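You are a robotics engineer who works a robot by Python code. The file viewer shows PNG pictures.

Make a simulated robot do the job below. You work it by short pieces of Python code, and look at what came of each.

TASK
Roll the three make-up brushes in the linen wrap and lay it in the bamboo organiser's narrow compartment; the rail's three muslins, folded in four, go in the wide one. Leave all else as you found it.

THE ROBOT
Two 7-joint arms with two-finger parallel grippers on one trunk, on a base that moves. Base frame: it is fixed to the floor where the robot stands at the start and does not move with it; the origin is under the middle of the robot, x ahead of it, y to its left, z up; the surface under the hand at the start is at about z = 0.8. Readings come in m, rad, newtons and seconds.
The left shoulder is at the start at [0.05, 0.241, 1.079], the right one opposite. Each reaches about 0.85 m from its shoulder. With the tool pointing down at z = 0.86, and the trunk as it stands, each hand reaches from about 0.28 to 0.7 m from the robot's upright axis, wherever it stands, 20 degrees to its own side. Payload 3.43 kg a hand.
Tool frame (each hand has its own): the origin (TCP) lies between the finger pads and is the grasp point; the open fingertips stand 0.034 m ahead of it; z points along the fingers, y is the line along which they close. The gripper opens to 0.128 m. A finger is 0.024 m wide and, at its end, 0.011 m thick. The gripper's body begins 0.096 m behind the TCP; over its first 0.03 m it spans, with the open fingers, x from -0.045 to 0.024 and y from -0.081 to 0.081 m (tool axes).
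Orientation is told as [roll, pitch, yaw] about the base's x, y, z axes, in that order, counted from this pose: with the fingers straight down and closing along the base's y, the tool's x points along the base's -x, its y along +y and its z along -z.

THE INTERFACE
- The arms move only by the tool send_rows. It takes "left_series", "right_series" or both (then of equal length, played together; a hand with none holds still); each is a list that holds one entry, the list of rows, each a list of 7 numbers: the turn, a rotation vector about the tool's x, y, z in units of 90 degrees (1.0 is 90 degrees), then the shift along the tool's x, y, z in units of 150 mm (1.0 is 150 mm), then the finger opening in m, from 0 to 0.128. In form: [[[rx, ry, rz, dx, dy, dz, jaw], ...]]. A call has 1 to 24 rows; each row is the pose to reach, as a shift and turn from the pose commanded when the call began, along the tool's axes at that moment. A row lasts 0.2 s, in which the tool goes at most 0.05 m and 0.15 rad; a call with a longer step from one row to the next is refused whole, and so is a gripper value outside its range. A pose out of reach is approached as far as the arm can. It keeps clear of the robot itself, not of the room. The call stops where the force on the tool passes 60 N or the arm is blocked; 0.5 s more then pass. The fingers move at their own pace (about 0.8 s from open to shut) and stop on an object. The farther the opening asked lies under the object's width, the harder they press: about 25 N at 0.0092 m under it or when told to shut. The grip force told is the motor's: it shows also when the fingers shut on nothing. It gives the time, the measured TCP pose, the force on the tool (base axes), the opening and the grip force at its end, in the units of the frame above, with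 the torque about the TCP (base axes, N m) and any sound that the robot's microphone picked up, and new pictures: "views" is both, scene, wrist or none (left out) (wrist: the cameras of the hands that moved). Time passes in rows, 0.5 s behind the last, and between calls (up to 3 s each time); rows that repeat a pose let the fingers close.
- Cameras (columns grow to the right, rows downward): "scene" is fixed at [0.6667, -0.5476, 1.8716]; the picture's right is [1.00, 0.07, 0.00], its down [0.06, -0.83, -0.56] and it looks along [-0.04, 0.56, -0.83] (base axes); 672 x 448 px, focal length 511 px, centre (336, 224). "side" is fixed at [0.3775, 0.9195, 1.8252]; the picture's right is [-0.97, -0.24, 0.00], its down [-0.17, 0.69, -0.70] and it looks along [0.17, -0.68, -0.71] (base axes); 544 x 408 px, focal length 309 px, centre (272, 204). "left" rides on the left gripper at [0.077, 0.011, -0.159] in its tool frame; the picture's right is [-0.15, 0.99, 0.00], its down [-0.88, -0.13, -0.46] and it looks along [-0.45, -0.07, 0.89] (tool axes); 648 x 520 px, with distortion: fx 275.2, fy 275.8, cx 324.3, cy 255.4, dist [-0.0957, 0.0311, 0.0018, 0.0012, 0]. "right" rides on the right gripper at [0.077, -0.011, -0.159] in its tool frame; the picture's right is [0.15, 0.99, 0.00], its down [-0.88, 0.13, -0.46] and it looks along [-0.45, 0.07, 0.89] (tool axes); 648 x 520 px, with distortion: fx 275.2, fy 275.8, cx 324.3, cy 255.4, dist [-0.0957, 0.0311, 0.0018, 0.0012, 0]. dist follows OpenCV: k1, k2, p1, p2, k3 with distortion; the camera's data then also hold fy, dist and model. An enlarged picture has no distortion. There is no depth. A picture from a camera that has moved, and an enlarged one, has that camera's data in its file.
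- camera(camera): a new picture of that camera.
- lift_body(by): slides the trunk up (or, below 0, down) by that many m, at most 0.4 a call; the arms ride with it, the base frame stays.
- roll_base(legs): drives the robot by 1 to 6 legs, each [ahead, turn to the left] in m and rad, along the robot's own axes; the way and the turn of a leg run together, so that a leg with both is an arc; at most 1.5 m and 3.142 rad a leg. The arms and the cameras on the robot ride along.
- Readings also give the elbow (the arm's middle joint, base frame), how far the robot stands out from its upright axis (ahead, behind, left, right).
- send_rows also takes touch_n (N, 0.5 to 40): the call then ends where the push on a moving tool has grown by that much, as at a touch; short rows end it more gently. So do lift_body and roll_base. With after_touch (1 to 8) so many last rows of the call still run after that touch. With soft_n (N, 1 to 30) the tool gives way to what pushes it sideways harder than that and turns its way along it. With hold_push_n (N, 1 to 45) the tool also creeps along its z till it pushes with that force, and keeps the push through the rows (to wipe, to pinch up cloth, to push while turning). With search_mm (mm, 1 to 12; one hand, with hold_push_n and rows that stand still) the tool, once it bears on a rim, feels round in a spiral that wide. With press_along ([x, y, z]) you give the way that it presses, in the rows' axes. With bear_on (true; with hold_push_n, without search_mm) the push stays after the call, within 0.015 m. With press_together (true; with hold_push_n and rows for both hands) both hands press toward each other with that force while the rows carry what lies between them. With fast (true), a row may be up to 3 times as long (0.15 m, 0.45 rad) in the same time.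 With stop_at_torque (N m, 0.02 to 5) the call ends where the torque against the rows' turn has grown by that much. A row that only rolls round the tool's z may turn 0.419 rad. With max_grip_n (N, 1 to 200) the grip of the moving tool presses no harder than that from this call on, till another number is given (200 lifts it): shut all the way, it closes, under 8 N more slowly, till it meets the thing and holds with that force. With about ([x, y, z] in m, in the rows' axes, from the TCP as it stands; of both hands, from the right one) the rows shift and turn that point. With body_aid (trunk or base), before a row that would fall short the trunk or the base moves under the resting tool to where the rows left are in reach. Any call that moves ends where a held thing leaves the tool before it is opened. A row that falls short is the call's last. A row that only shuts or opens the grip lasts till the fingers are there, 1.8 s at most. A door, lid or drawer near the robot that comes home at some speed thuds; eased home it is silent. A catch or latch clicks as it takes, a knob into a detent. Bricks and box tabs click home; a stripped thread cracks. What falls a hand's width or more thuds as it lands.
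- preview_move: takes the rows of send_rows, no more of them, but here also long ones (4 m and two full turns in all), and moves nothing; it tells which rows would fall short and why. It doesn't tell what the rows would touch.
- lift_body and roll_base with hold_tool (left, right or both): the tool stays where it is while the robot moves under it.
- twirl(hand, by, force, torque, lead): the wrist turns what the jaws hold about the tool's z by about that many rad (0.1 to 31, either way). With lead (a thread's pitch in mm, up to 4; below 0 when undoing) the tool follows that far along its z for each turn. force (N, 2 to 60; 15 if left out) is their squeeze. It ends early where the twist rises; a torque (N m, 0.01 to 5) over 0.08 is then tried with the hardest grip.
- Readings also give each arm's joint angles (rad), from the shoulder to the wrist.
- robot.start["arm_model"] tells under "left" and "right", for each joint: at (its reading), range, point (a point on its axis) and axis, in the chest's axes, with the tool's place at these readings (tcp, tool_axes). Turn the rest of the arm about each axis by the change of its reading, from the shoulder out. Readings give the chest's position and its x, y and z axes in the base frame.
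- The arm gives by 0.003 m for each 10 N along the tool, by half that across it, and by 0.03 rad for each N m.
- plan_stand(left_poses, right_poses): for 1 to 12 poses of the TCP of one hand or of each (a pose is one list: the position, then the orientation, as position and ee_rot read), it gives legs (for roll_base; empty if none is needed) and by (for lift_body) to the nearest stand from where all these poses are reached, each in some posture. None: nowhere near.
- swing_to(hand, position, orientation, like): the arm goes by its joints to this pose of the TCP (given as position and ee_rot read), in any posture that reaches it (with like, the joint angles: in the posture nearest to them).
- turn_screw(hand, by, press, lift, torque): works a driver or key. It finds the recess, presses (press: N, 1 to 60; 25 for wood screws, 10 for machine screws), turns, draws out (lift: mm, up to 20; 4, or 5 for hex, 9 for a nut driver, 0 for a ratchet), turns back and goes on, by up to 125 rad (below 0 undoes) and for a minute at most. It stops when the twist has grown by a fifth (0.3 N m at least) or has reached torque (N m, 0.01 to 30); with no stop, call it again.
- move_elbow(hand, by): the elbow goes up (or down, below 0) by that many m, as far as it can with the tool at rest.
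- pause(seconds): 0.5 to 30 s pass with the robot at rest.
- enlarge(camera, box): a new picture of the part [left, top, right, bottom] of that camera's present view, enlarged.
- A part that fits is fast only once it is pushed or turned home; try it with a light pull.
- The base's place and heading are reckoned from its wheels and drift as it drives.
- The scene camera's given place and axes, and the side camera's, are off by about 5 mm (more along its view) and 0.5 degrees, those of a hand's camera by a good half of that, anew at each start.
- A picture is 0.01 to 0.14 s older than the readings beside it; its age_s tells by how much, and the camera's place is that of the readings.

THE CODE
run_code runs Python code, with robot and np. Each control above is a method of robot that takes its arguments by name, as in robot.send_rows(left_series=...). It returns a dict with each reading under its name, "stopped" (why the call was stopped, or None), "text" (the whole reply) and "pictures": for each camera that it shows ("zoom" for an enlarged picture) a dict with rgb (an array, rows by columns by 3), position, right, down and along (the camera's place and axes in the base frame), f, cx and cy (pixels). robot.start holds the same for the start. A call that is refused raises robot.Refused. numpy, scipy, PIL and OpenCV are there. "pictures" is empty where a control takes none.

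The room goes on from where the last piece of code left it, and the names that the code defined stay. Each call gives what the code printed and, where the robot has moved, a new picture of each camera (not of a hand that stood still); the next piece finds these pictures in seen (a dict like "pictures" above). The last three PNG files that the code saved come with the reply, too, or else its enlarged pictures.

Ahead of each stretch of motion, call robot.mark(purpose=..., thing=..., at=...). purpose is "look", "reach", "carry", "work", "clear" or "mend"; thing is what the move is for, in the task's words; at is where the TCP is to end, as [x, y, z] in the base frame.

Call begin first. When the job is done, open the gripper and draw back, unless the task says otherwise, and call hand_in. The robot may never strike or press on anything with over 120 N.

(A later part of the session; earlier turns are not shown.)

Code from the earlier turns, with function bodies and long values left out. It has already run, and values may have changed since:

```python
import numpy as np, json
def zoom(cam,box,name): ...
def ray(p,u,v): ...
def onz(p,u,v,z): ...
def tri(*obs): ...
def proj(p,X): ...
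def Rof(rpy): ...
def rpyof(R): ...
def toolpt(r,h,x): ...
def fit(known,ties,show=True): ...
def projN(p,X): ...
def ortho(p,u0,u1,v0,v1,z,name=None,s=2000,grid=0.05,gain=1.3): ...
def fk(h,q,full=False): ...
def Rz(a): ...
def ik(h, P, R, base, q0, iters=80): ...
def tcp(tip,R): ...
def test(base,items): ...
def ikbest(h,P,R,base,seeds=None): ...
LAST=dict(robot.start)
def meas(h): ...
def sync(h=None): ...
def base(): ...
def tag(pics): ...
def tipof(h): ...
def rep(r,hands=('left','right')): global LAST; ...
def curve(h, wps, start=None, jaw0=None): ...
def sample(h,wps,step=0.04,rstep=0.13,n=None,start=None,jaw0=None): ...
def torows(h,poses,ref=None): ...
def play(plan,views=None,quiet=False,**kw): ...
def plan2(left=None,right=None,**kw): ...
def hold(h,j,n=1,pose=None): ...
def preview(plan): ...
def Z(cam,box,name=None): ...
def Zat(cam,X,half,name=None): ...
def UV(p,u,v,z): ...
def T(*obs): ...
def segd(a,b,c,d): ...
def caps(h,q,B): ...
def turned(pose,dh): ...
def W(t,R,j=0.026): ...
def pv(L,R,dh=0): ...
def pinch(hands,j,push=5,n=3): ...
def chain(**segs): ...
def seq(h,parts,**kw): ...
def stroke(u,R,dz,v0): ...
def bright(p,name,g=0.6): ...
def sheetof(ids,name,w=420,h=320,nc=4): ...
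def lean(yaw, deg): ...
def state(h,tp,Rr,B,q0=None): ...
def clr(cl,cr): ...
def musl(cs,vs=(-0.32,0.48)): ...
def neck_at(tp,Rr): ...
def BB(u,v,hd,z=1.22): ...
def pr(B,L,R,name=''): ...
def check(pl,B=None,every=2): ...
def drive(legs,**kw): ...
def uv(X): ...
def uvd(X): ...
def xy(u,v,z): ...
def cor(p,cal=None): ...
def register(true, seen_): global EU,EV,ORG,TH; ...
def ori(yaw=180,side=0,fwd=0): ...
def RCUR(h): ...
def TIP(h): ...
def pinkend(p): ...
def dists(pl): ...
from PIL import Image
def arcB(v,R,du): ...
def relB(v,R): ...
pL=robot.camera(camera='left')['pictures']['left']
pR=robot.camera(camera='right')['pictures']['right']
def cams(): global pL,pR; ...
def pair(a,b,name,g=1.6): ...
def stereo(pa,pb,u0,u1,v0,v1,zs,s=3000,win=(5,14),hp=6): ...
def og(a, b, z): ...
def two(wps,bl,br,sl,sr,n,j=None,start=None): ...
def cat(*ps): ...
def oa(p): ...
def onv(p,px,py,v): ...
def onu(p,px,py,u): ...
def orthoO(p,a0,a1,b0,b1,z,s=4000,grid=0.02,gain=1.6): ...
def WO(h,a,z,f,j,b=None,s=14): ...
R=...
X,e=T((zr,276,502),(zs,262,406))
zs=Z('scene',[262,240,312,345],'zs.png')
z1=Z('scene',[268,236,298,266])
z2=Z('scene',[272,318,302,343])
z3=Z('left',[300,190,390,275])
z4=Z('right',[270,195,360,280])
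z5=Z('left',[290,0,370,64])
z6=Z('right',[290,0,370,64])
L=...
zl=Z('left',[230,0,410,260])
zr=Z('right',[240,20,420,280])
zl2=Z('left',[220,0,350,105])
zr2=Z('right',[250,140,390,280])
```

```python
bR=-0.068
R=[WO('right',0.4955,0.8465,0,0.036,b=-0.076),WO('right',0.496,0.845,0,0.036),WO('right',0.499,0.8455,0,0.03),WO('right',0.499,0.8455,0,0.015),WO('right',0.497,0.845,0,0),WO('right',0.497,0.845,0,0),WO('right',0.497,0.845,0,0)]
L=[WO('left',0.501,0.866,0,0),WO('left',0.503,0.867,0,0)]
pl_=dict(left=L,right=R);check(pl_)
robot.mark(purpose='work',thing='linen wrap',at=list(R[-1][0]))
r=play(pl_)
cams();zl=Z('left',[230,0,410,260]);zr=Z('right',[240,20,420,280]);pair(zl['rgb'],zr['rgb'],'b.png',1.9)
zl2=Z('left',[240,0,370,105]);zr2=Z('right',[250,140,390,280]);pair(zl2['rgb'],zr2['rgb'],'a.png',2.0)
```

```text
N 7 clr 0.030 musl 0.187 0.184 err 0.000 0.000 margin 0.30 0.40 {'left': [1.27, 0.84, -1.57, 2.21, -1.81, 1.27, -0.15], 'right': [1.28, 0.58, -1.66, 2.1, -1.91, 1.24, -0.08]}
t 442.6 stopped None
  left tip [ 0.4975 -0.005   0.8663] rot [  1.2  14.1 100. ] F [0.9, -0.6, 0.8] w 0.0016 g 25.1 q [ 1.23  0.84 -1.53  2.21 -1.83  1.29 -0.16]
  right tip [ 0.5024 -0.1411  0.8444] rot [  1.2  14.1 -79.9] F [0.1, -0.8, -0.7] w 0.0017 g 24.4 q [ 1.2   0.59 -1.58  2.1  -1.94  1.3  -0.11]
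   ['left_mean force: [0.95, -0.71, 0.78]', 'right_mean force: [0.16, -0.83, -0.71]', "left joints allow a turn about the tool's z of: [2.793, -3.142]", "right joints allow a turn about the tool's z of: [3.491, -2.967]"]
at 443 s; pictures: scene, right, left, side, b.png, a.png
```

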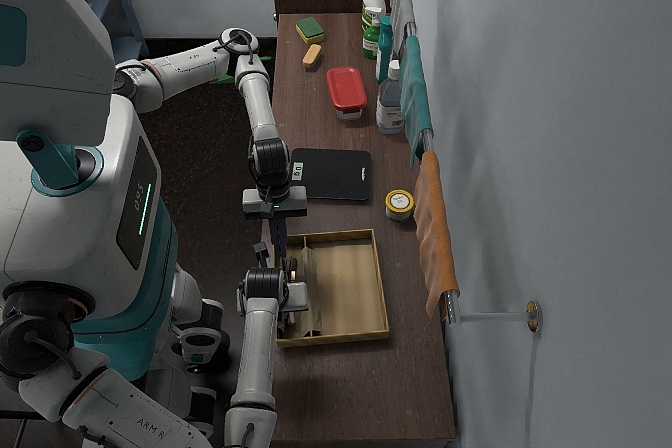

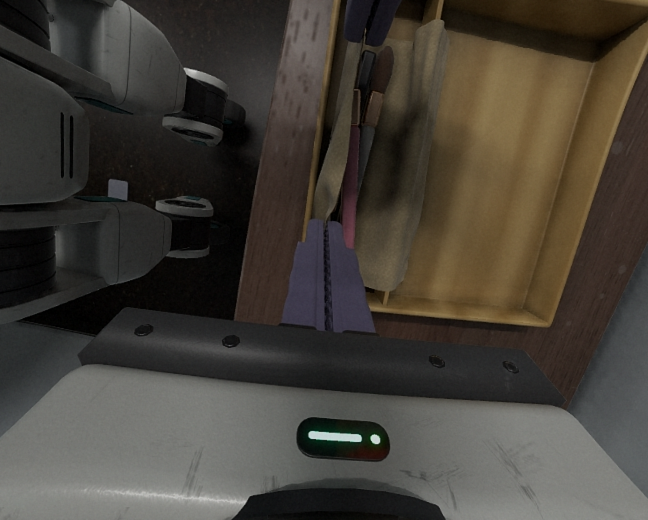

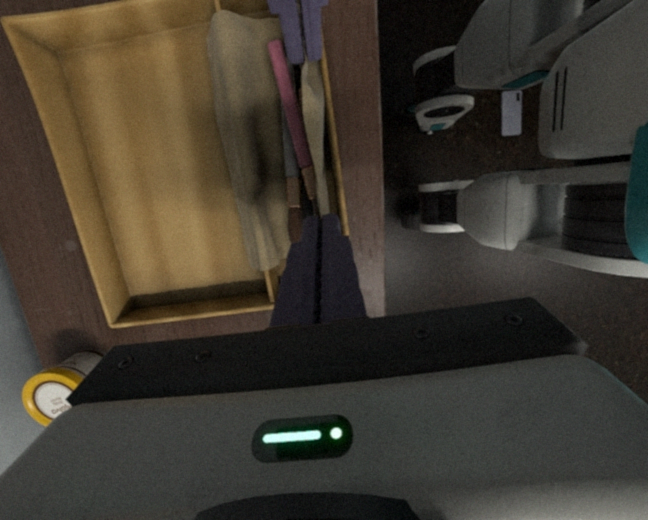

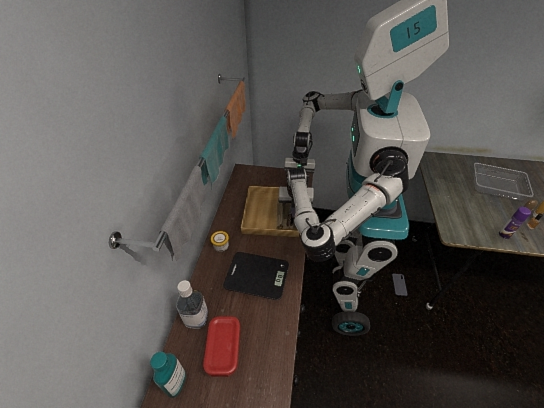

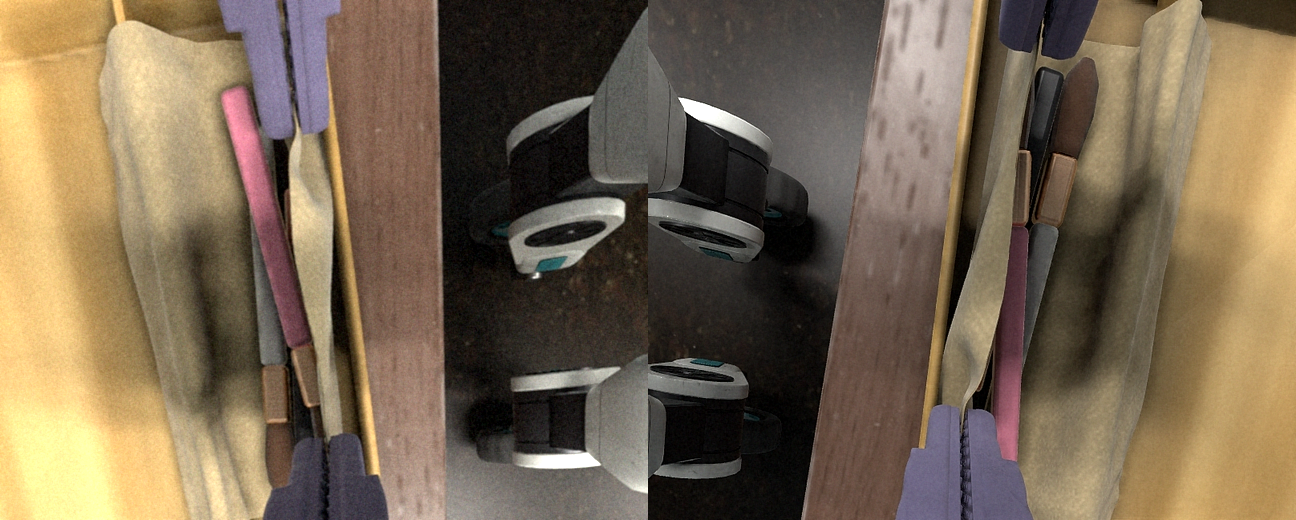

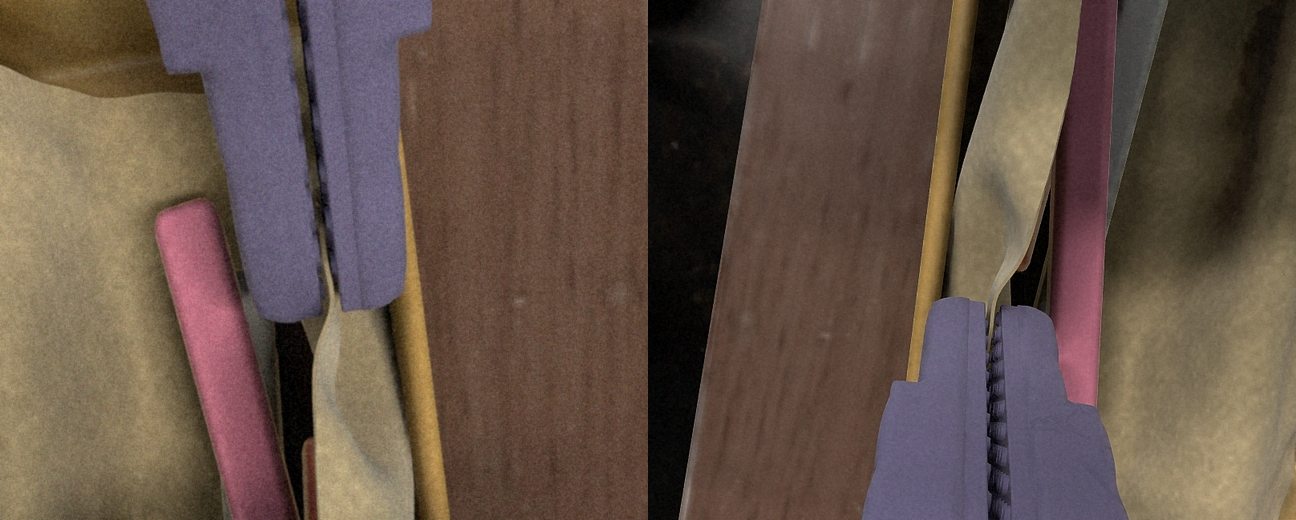

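```python
L=[WO('left',*x) for x in ((0.512,0.867,0,0),(0.526,0.862,0,0),(0.538,0.852,0,0),(0.545,0.843,0,0),(0.546,0.840,0,0))]
R=[WO('right',*x) for x in ((0.503,0.848,0,0),(0.513,0.848,0,0),(0.523,0.844,0,0),(0.530,0.839,0,0),(0.532,0.838,0,0))]
robot.mark(purpose='work',thing='linen wrap',at=list(R[-1][0]))
r=play(dict(left=L,right=R))
cams();zl=Z('left',[230,0,410,260]);zr=Z('right',[240,0,420,280]);pair(zl['rgb'],zr['rgb'],'b.png',1.9)
a=orthoO(pL,0.47,0.60,-0.135,0.135,0.825,gain=2);b=orthoO(pR,0.47,0.60,-0.135,0.135,0.825,gain=2)
Image.fromarray(np.vstack([a,b])).save('a.png')
z1=Z('side',[268,205,298,230]);z2=Z('scene',[285,315,330,345]);pair(z1['rgb'],z2['rgb'],'c.png',2.2)
```

```text
t 443.9 stopped None
  left tip [ 0.5411 -0.0017  0.8402] rot [  1.2  14.2 100. ] F [0.2, -1.0, 1.3] w 0.0016 g 25.0 q [ 1.2   0.79 -1.53  2.02 -1.82  1.25 -0.3 ]
  right tip [ 0.5372 -0.1388  0.8379] rot [  1.1  14.1 -79.9] F [0.6, -0.5, -0.9] w 0.0017 g 24.7 q [ 1.2   0.56 -1.56  1.97 -1.9   1.28 -0.22]
   ["left joints allow a turn about the tool's z of: [2.618, -3.316]", "right joints allow a turn about the tool's z of: [3.665, -2.793]"]
at 446 s; pictures: scene, right, left, side, b.png, a.png, c.png
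```

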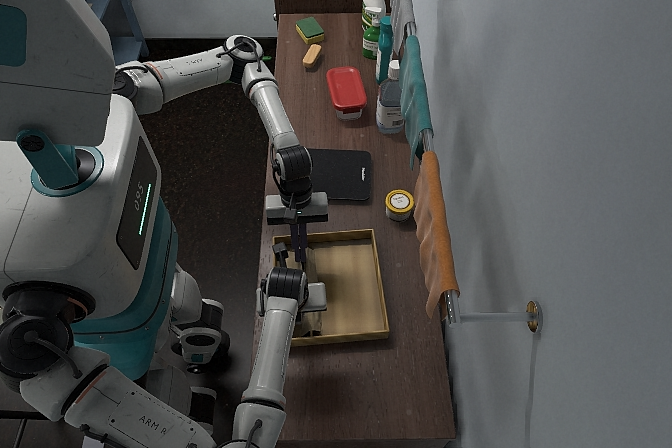

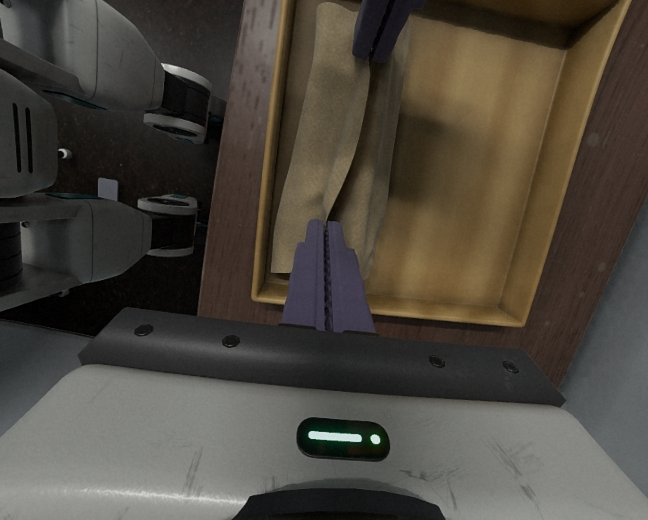

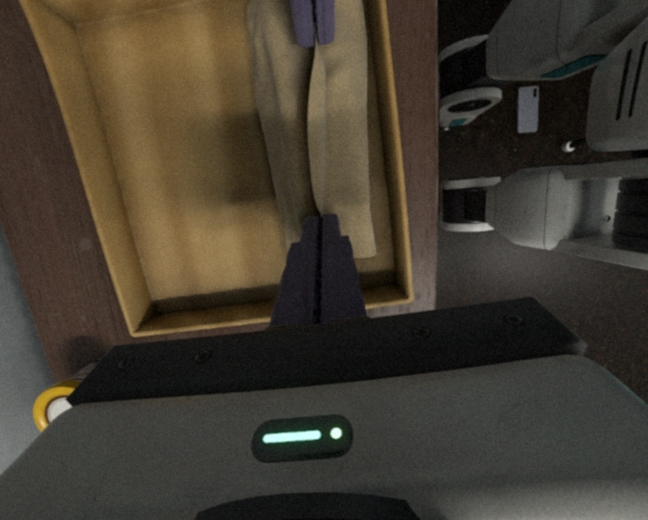

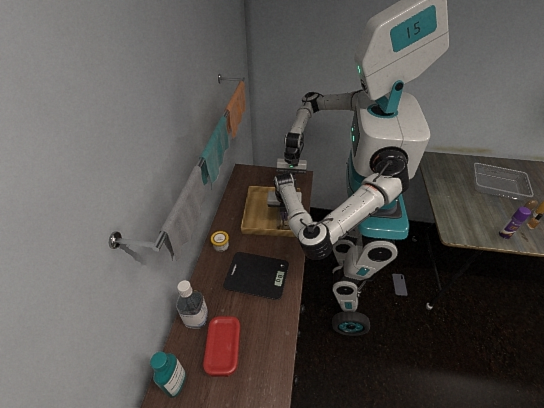

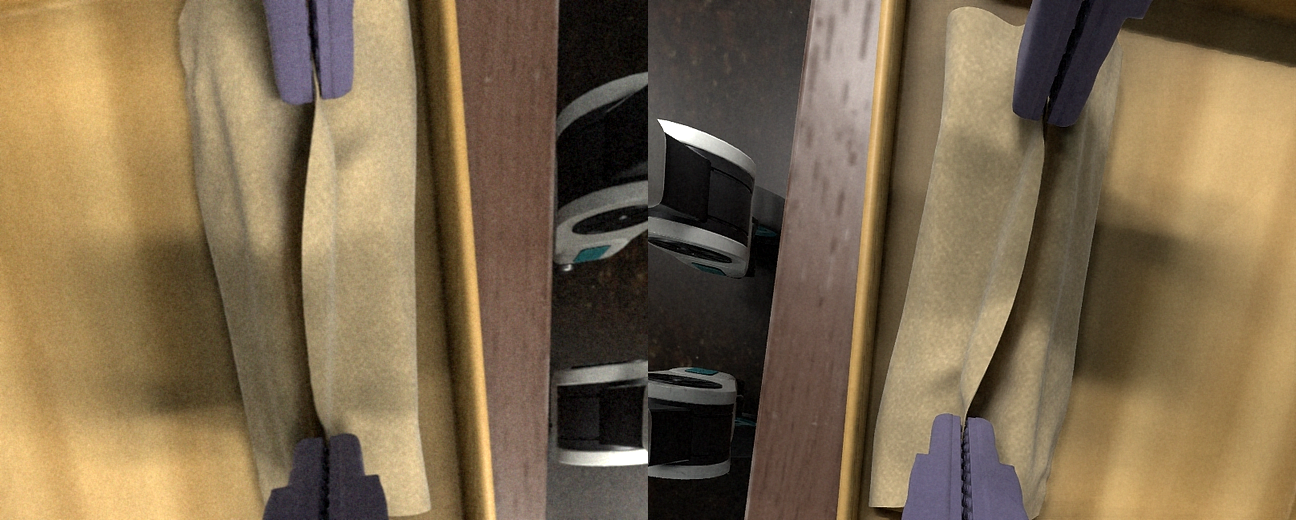

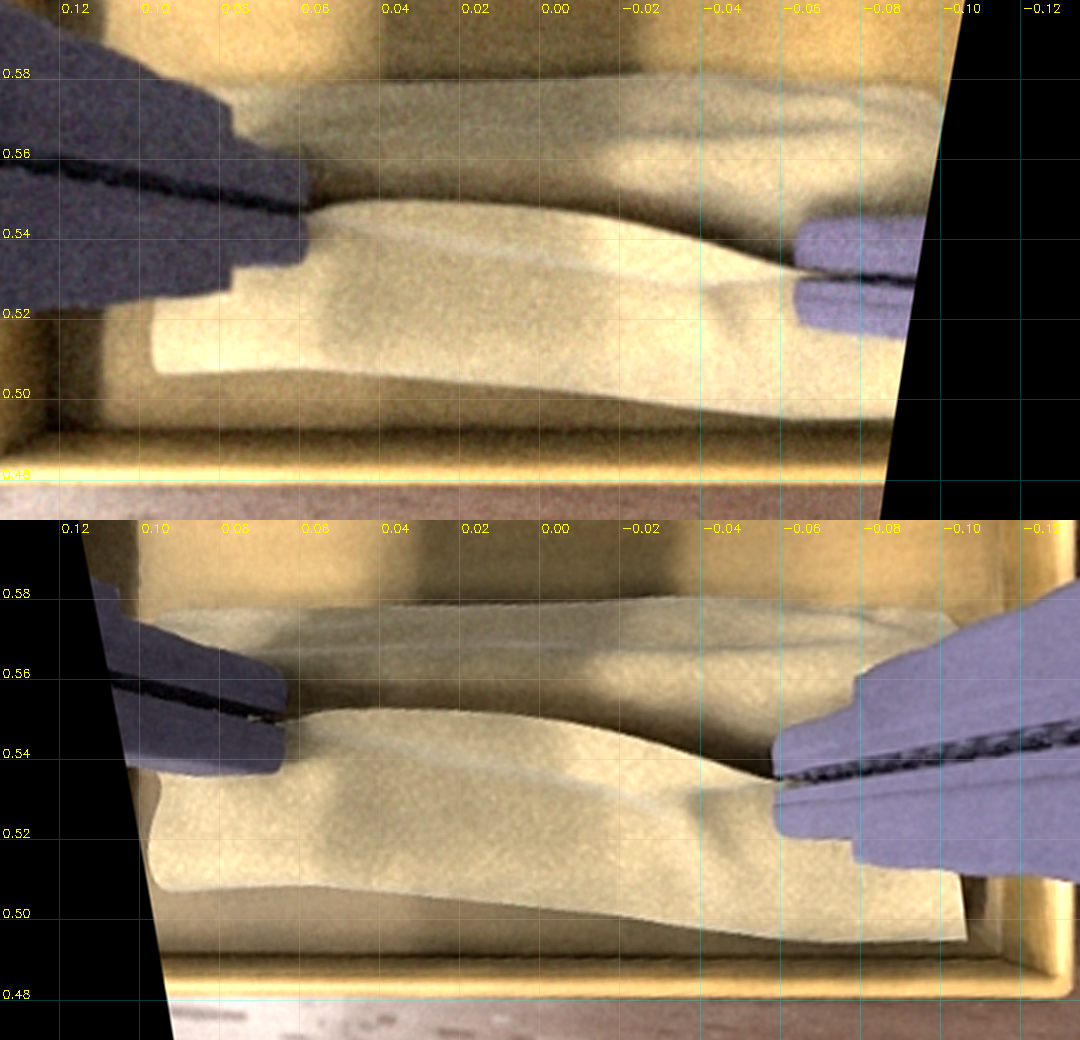

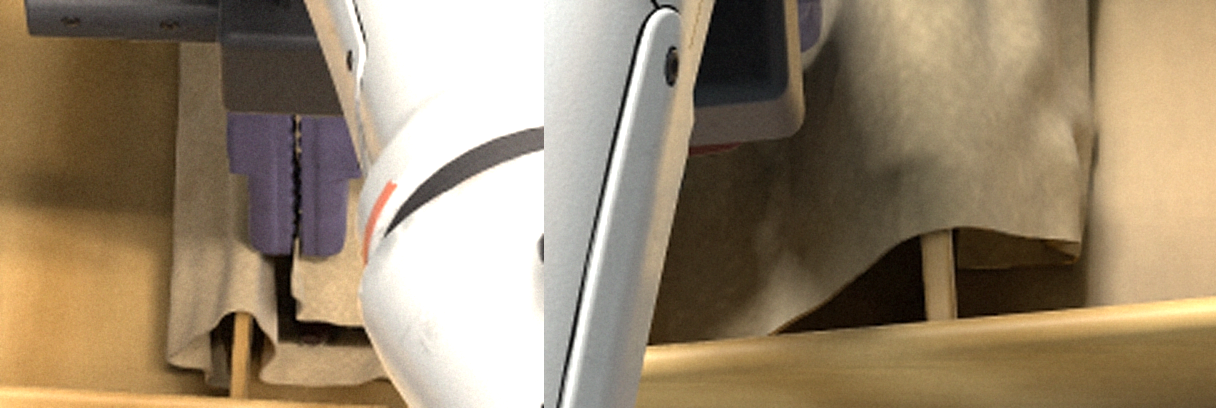

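```python
def WP(h,ap,zp,f,j,b=None,s=14): # by the far pad's tip
    t=np.radians(f);return WO(h,ap-j/2*np.cos(t),zp-j/2*np.sin(t),f,j,b,s)
L=[WO('left',0.546,0.840,0,0.013)]*2+[WO('left',0.553,0.8405,0,0.013),WO('left',0.563,0.842,-3,0.016),WO('left',0.574,0.846,-9,0.024)]+[WP('left',*x) for x in ((0.596,0.842,-16,0.034),(0.598,0.832,-23,0.044),(0.596,0.821,-29,0.046),(0.593,0.8155,-30,0.046))]
R=[WO('right',0.532,0.838,0,0.013)]*2+[WO('right',0.545,0.8385,0,0.013),WO('right',0.556,0.8415,-3,0.016),WO('right',0.572,0.846,-9,0.024)]+[WP('right',*x,b=bb_) for x,bb_ in (((0.596,0.842,-16,0.034),-0.071),((0.598,0.832,-23,0.044),-0.074),((0.596,0.821,-29,0.046),-0.076),((0.593,0.815,-30,0.046),-0.076))]
pl_=dict(left=L,right=R);check(pl_,every=1);preview(pl_)
```

```text
N 9 clr 0.021 musl 0.045 0.039 err 0.000 0.000 margin 0.49 0.51 {'left': [1.32, 0.43, -1.7, 1.2, -1.18, 1.52, -0.87], 'right': [1.3, 0.26, -1.67, 1.08, -1.18, 1.5, -0.93]}
every row is in reach
at 446 s; pictures: scene, side
```

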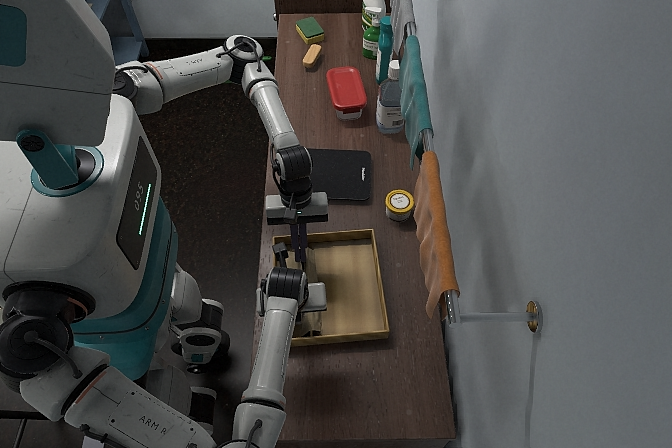

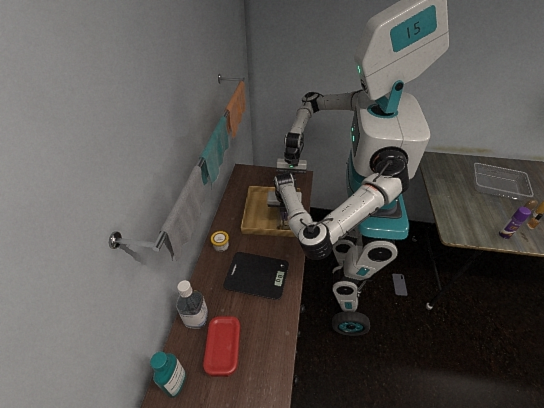

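```python
robot.mark(purpose='reach',thing='linen wrap',at=list(R[-1][0]))
r=play(pl_)
cams();zl=Z('left',[260,0,480,280]);zr=Z('right',[170,0,390,280]);pair(zl['rgb'],zr['rgb'],'b.png',1.9)
z1=Z('side',[262,195,302,232]);z2=Z('scene',[270,290,335,345]);pair(z1['rgb'],z2['rgb'],'c.png',2.2)
zs=Z('scene',[262,225,342,345],'zs.png')
```

```text
t 448.6 stopped None
  left tip [0.5675 0.0002 0.8265] rot [30.7 11.8 99.5] F [0.8, 0.4, 0.7] w 0.0466 g 0.0 q [ 1.2   0.44 -1.5   1.21 -1.33  1.62 -0.84]
  right tip [ 0.579  -0.1434  0.826 ] rot [-28.9  16.3 -80.6] F [-0.5, 0.1, -0.7] w 0.047 g 0.0 q [ 1.19  0.26 -1.47  1.08 -1.35  1.6  -0.9 ]
   ["left joints allow a turn about the tool's z of: [2.094, -4.189]", "right joints allow a turn about the tool's z of: [4.014, -2.094]"]
at 449 s; pictures: scene, right, left, side, b.png, c.png, zs.png
```

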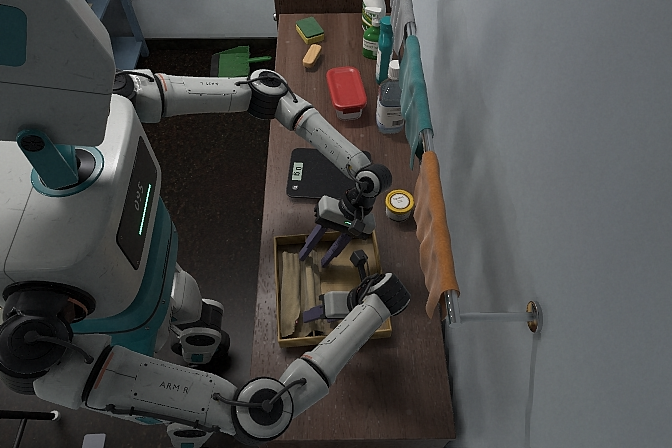

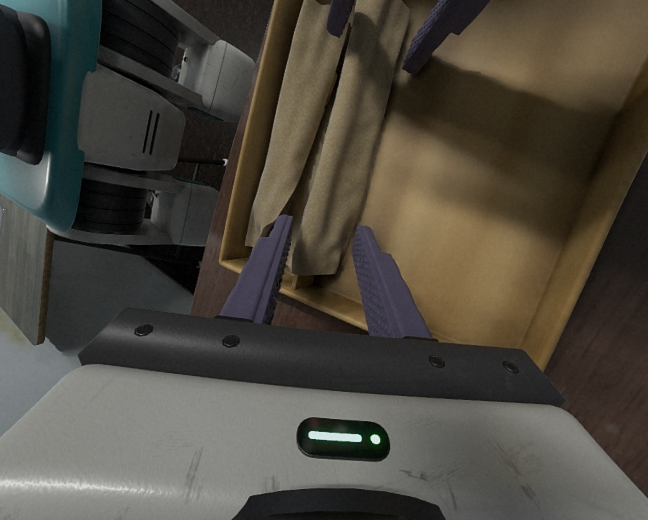

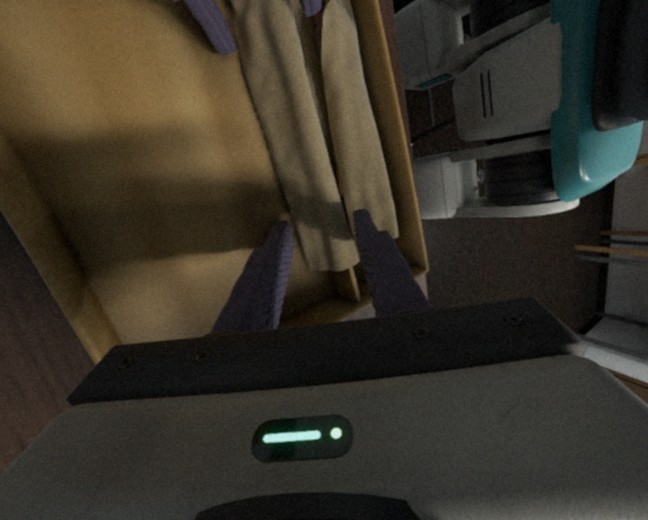

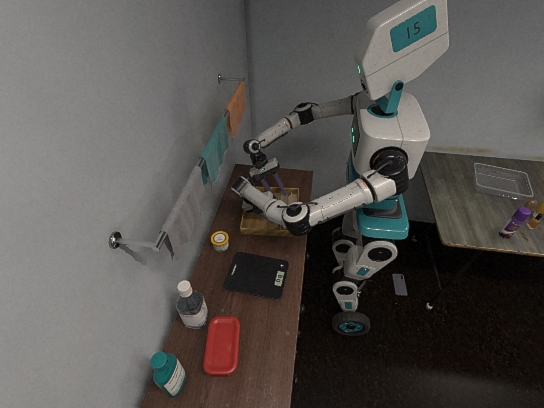

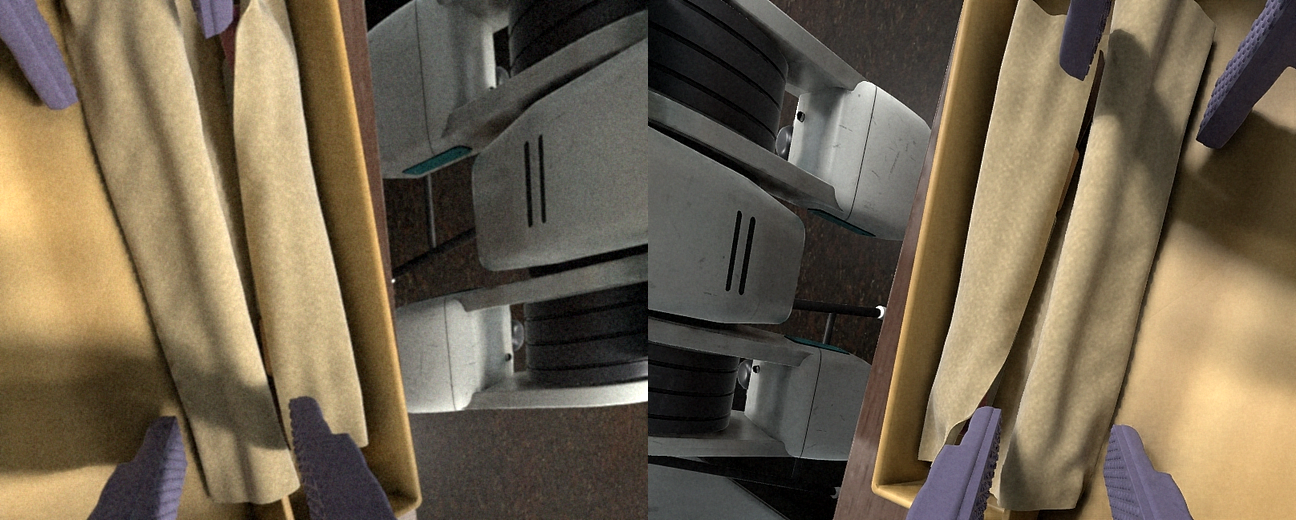

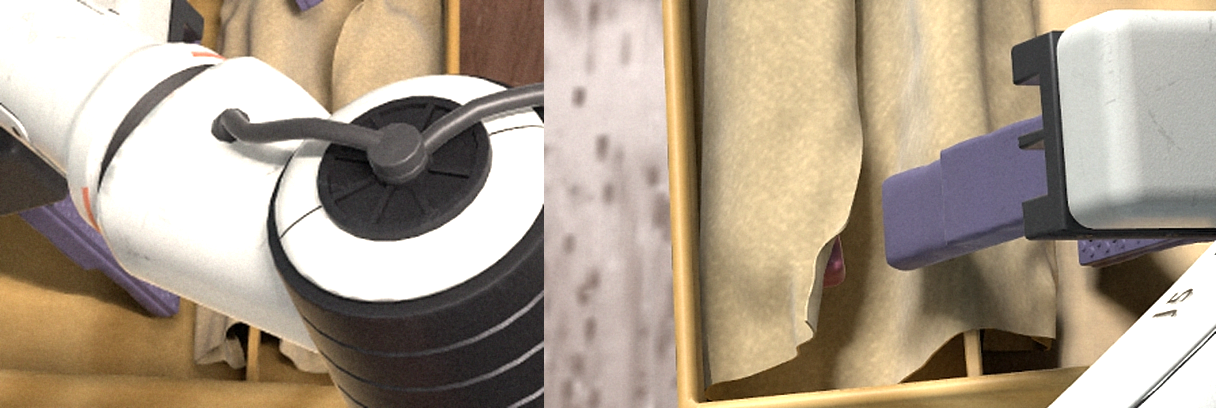

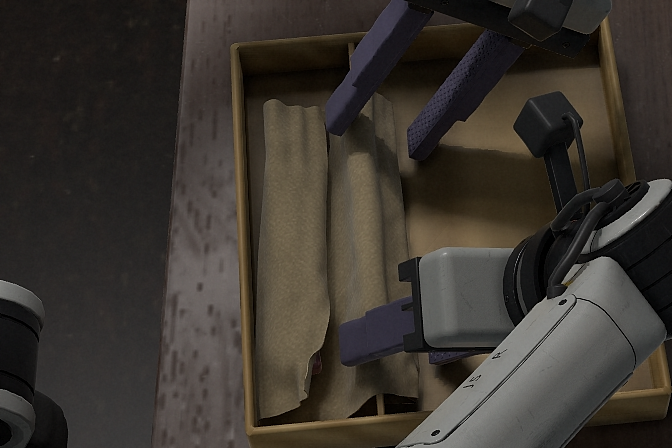

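```python
bR=-0.076
S=((0.591,0.8152,-30,0.058),(0.585,0.8148,-30,0.058),(0.576,0.8148,-30,0.058),(0.572,0.819,-30,0.058),(0.571,0.828,-30,0.058),(0.570,0.838,-28,0.058),(0.565,0.8455,-25,0.058),(0.558,0.847,-22,0.058))
pl_=dict(left=[WP('left',*x) for x in S],right=[WP('right',*x) for x in S]);check(pl_)
robot.mark(purpose='work',thing='linen wrap',at=list(pl_['right'][-1][0]))
r=play(pl_)
cams();zl=Z('left',[210,0,430,280]);zr=Z('right',[230,0,450,280]);pair(zl['rgb'],zr['rgb'],'b.png',1.9)
zs=Z('scene',[262,225,342,345],'zs.png')
```

```text
N 8 clr 0.021 musl 0.056 0.048 err 0.000 0.000 margin 0.49 0.51 {'left': [1.35, 0.63, -1.65, 1.66, -1.31, 1.4, -0.59], 'right': [1.35, 0.46, -1.65, 1.57, -1.31, 1.36, -0.62]}
t 450.7 stopped None
  left tip [ 0.5261 -0.0025  0.8575] rot [22.9 12.3 99.7] F [2.0, 0.5, 1.1] w 0.0576 g 0.1 q [ 1.24  0.64 -1.51  1.66 -1.39  1.49 -0.58]
  right tip [ 0.5374 -0.1468  0.8575] rot [-20.9  15.4 -80.3] F [-0.2, 0.0, -0.8] w 0.0581 g 0.1 q [ 1.22  0.46 -1.47  1.57 -1.44  1.48 -0.6 ]
   ["left joints allow a turn about the tool's z of: [2.443, -3.665]", "right joints allow a turn about the tool's z of: [3.665, -2.269]"]
at 451 s; pictures: scene, right, left, side, b.png, zs.png
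```

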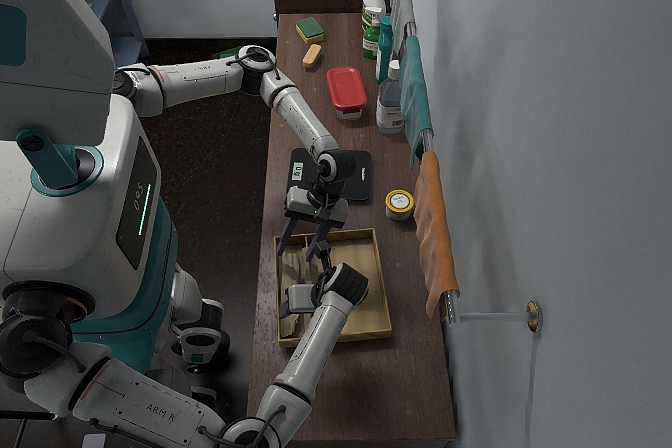

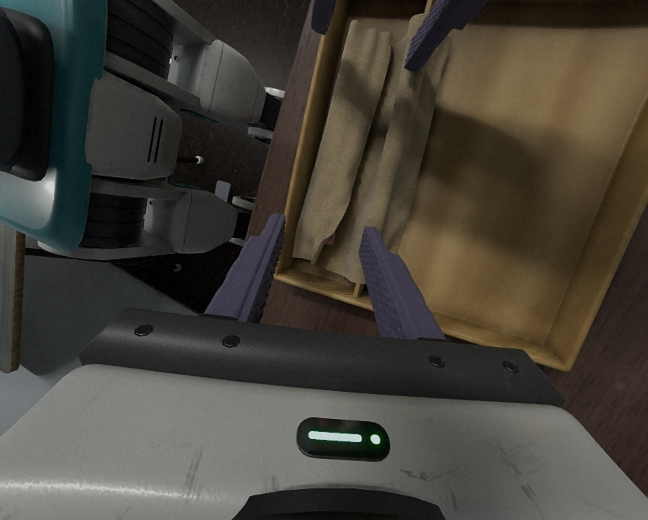

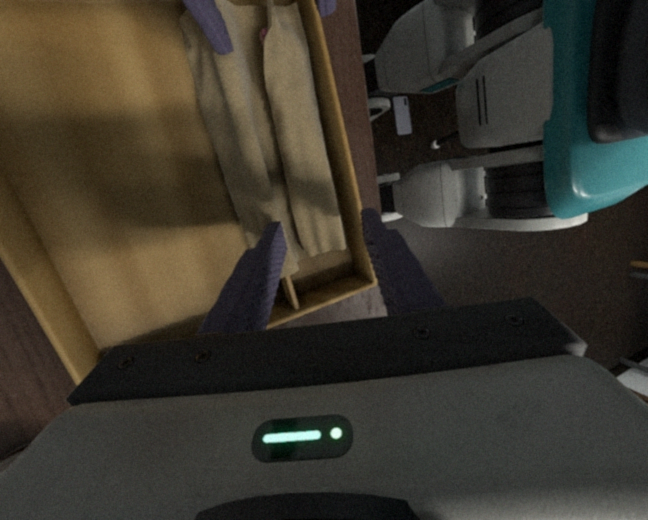

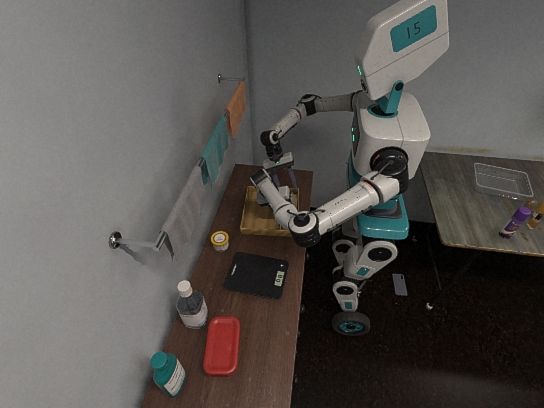

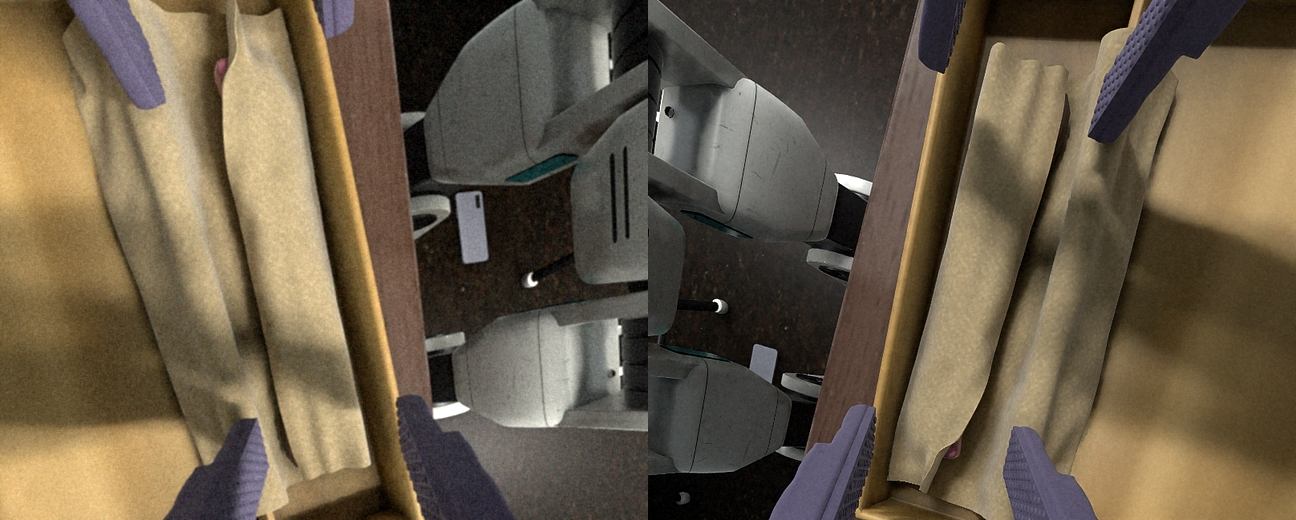

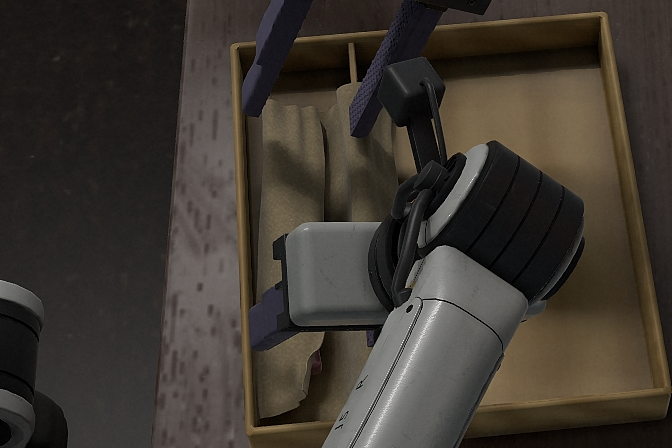

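```python
def corners():
    p=Z('scene',[250,215,410,360]);im=orthoO(p,0.46,0.76,-0.15,0.15,0.8395,s=2600,gain=1.8);return im
Image.fromarray(corners()).save('a.png')
z1=Z('side',[262,205,298,232]);z2=Z('scene',[295,315,335,345]);pair(z1['rgb'],z2['rgb'],'c.png',2.2)
z3=Z('right',[380,0,480,80]);z4=Z('left',[160,0,260,80]);pair(z3['rgb'],z4['rgb'],'b.png',2.0)
```

```text
at 451 s; pictures: a.png, c.png, b.png
```

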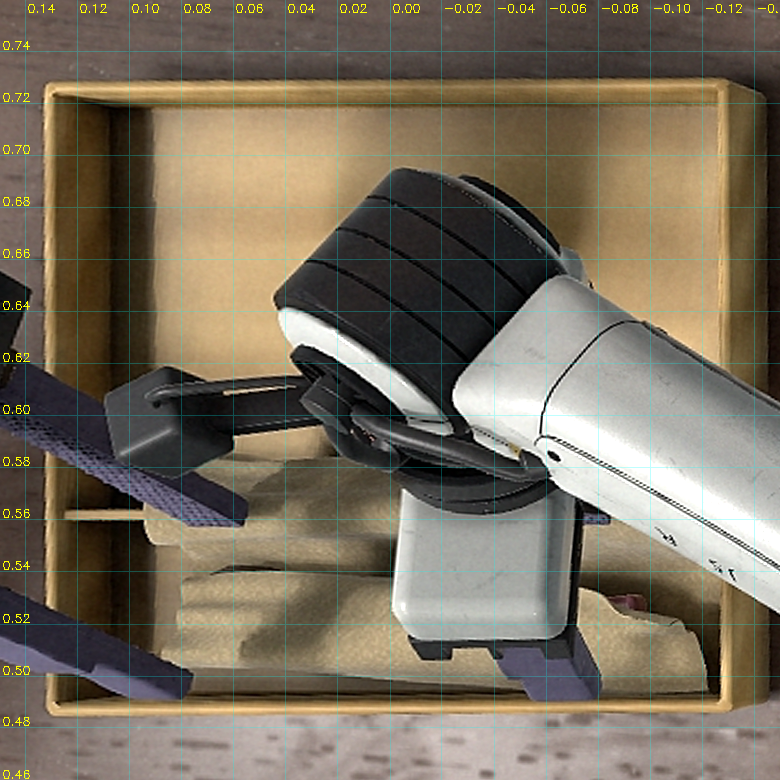

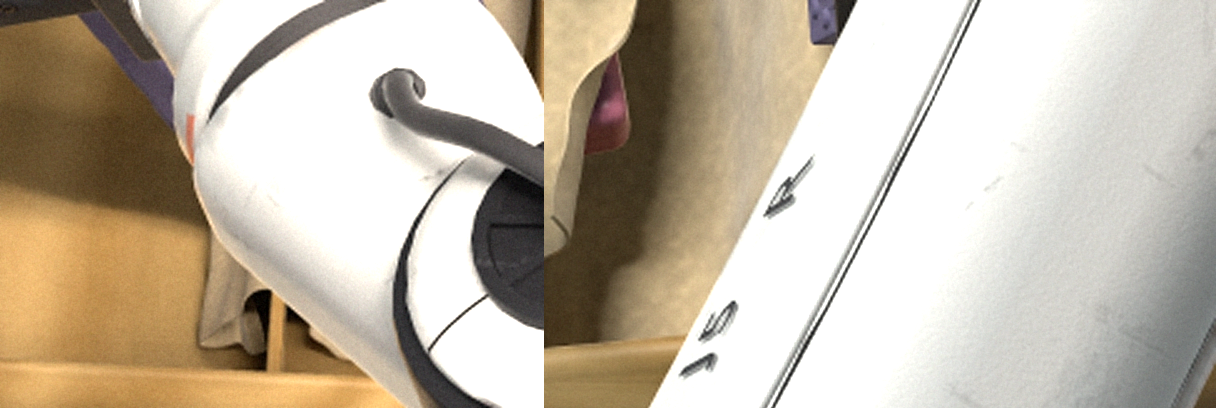

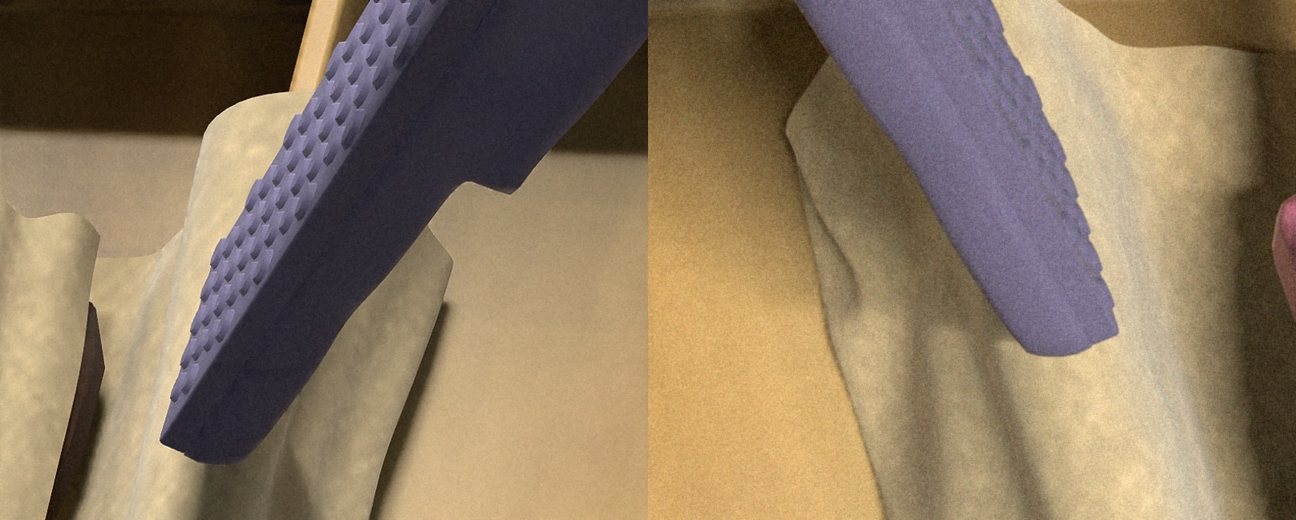

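```python
bL=0.066;bR=-0.074
S=((0.548,0.858,-16,0.045),(0.570,0.854,-10,0.03),(0.588,0.843,-4,0.018),(0.593,0.828,0,0.016),(0.593,0.817,0,0.016),(0.593,0.8128,0,0.016))
pl_=dict(left=[WO('left',*x) for x in S],right=[WO('right',*x) for x in S]);check(pl_)
robot.mark(purpose='reach',thing='linen wrap',at=list(pl_['right'][-1][0]))
r=play(pl_)
cams();zl=Z('left',[240,0,440,280]);zr=Z('right',[210,0,410,280]);pair(zl['rgb'],zr['rgb'],'b.png',1.9)
a=orthoO(pL,0.49,0.62,-0.135,0.135,0.809,gain=2);b=orthoO(pR,0.49,0.62,-0.135,0.135,0.809,gain=2)
Image.fromarray(np.vstack([a,b])).save('a.png')
```

```text
N 6 clr 0.026 musl 0.076 0.066 err 0.000 0.000 margin 0.64 0.68 {'left': [1.2, 0.71, -1.56, 1.8, -1.78, 1.19, -0.43], 'right': [1.25, 0.5, -1.62, 1.7, -1.8, 1.18, -0.41]}
t 452.3 stopped None
  left tip [ 0.5879 -0.0001  0.8121] rot [  1.   13.8 100.1] F [1.3, 0.0, 1.4] w 0.0158 g 0.0 q [ 1.19  0.71 -1.55  1.8  -1.79  1.2  -0.43]
  right tip [ 0.5983 -0.1397  0.8122] rot [  1.1  14.  -79.8] F [0.2, -1.3, 0.6] w 0.0157 g 0.2 q [ 1.21  0.5  -1.57  1.7  -1.83  1.21 -0.42]
   ["left joints allow a turn about the tool's z of: [2.618, -3.491]", "right joints allow a turn about the tool's z of: [4.014, -2.618]"]
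at 452 s; pictures: scene, right, left, side, b.png, a.png
```

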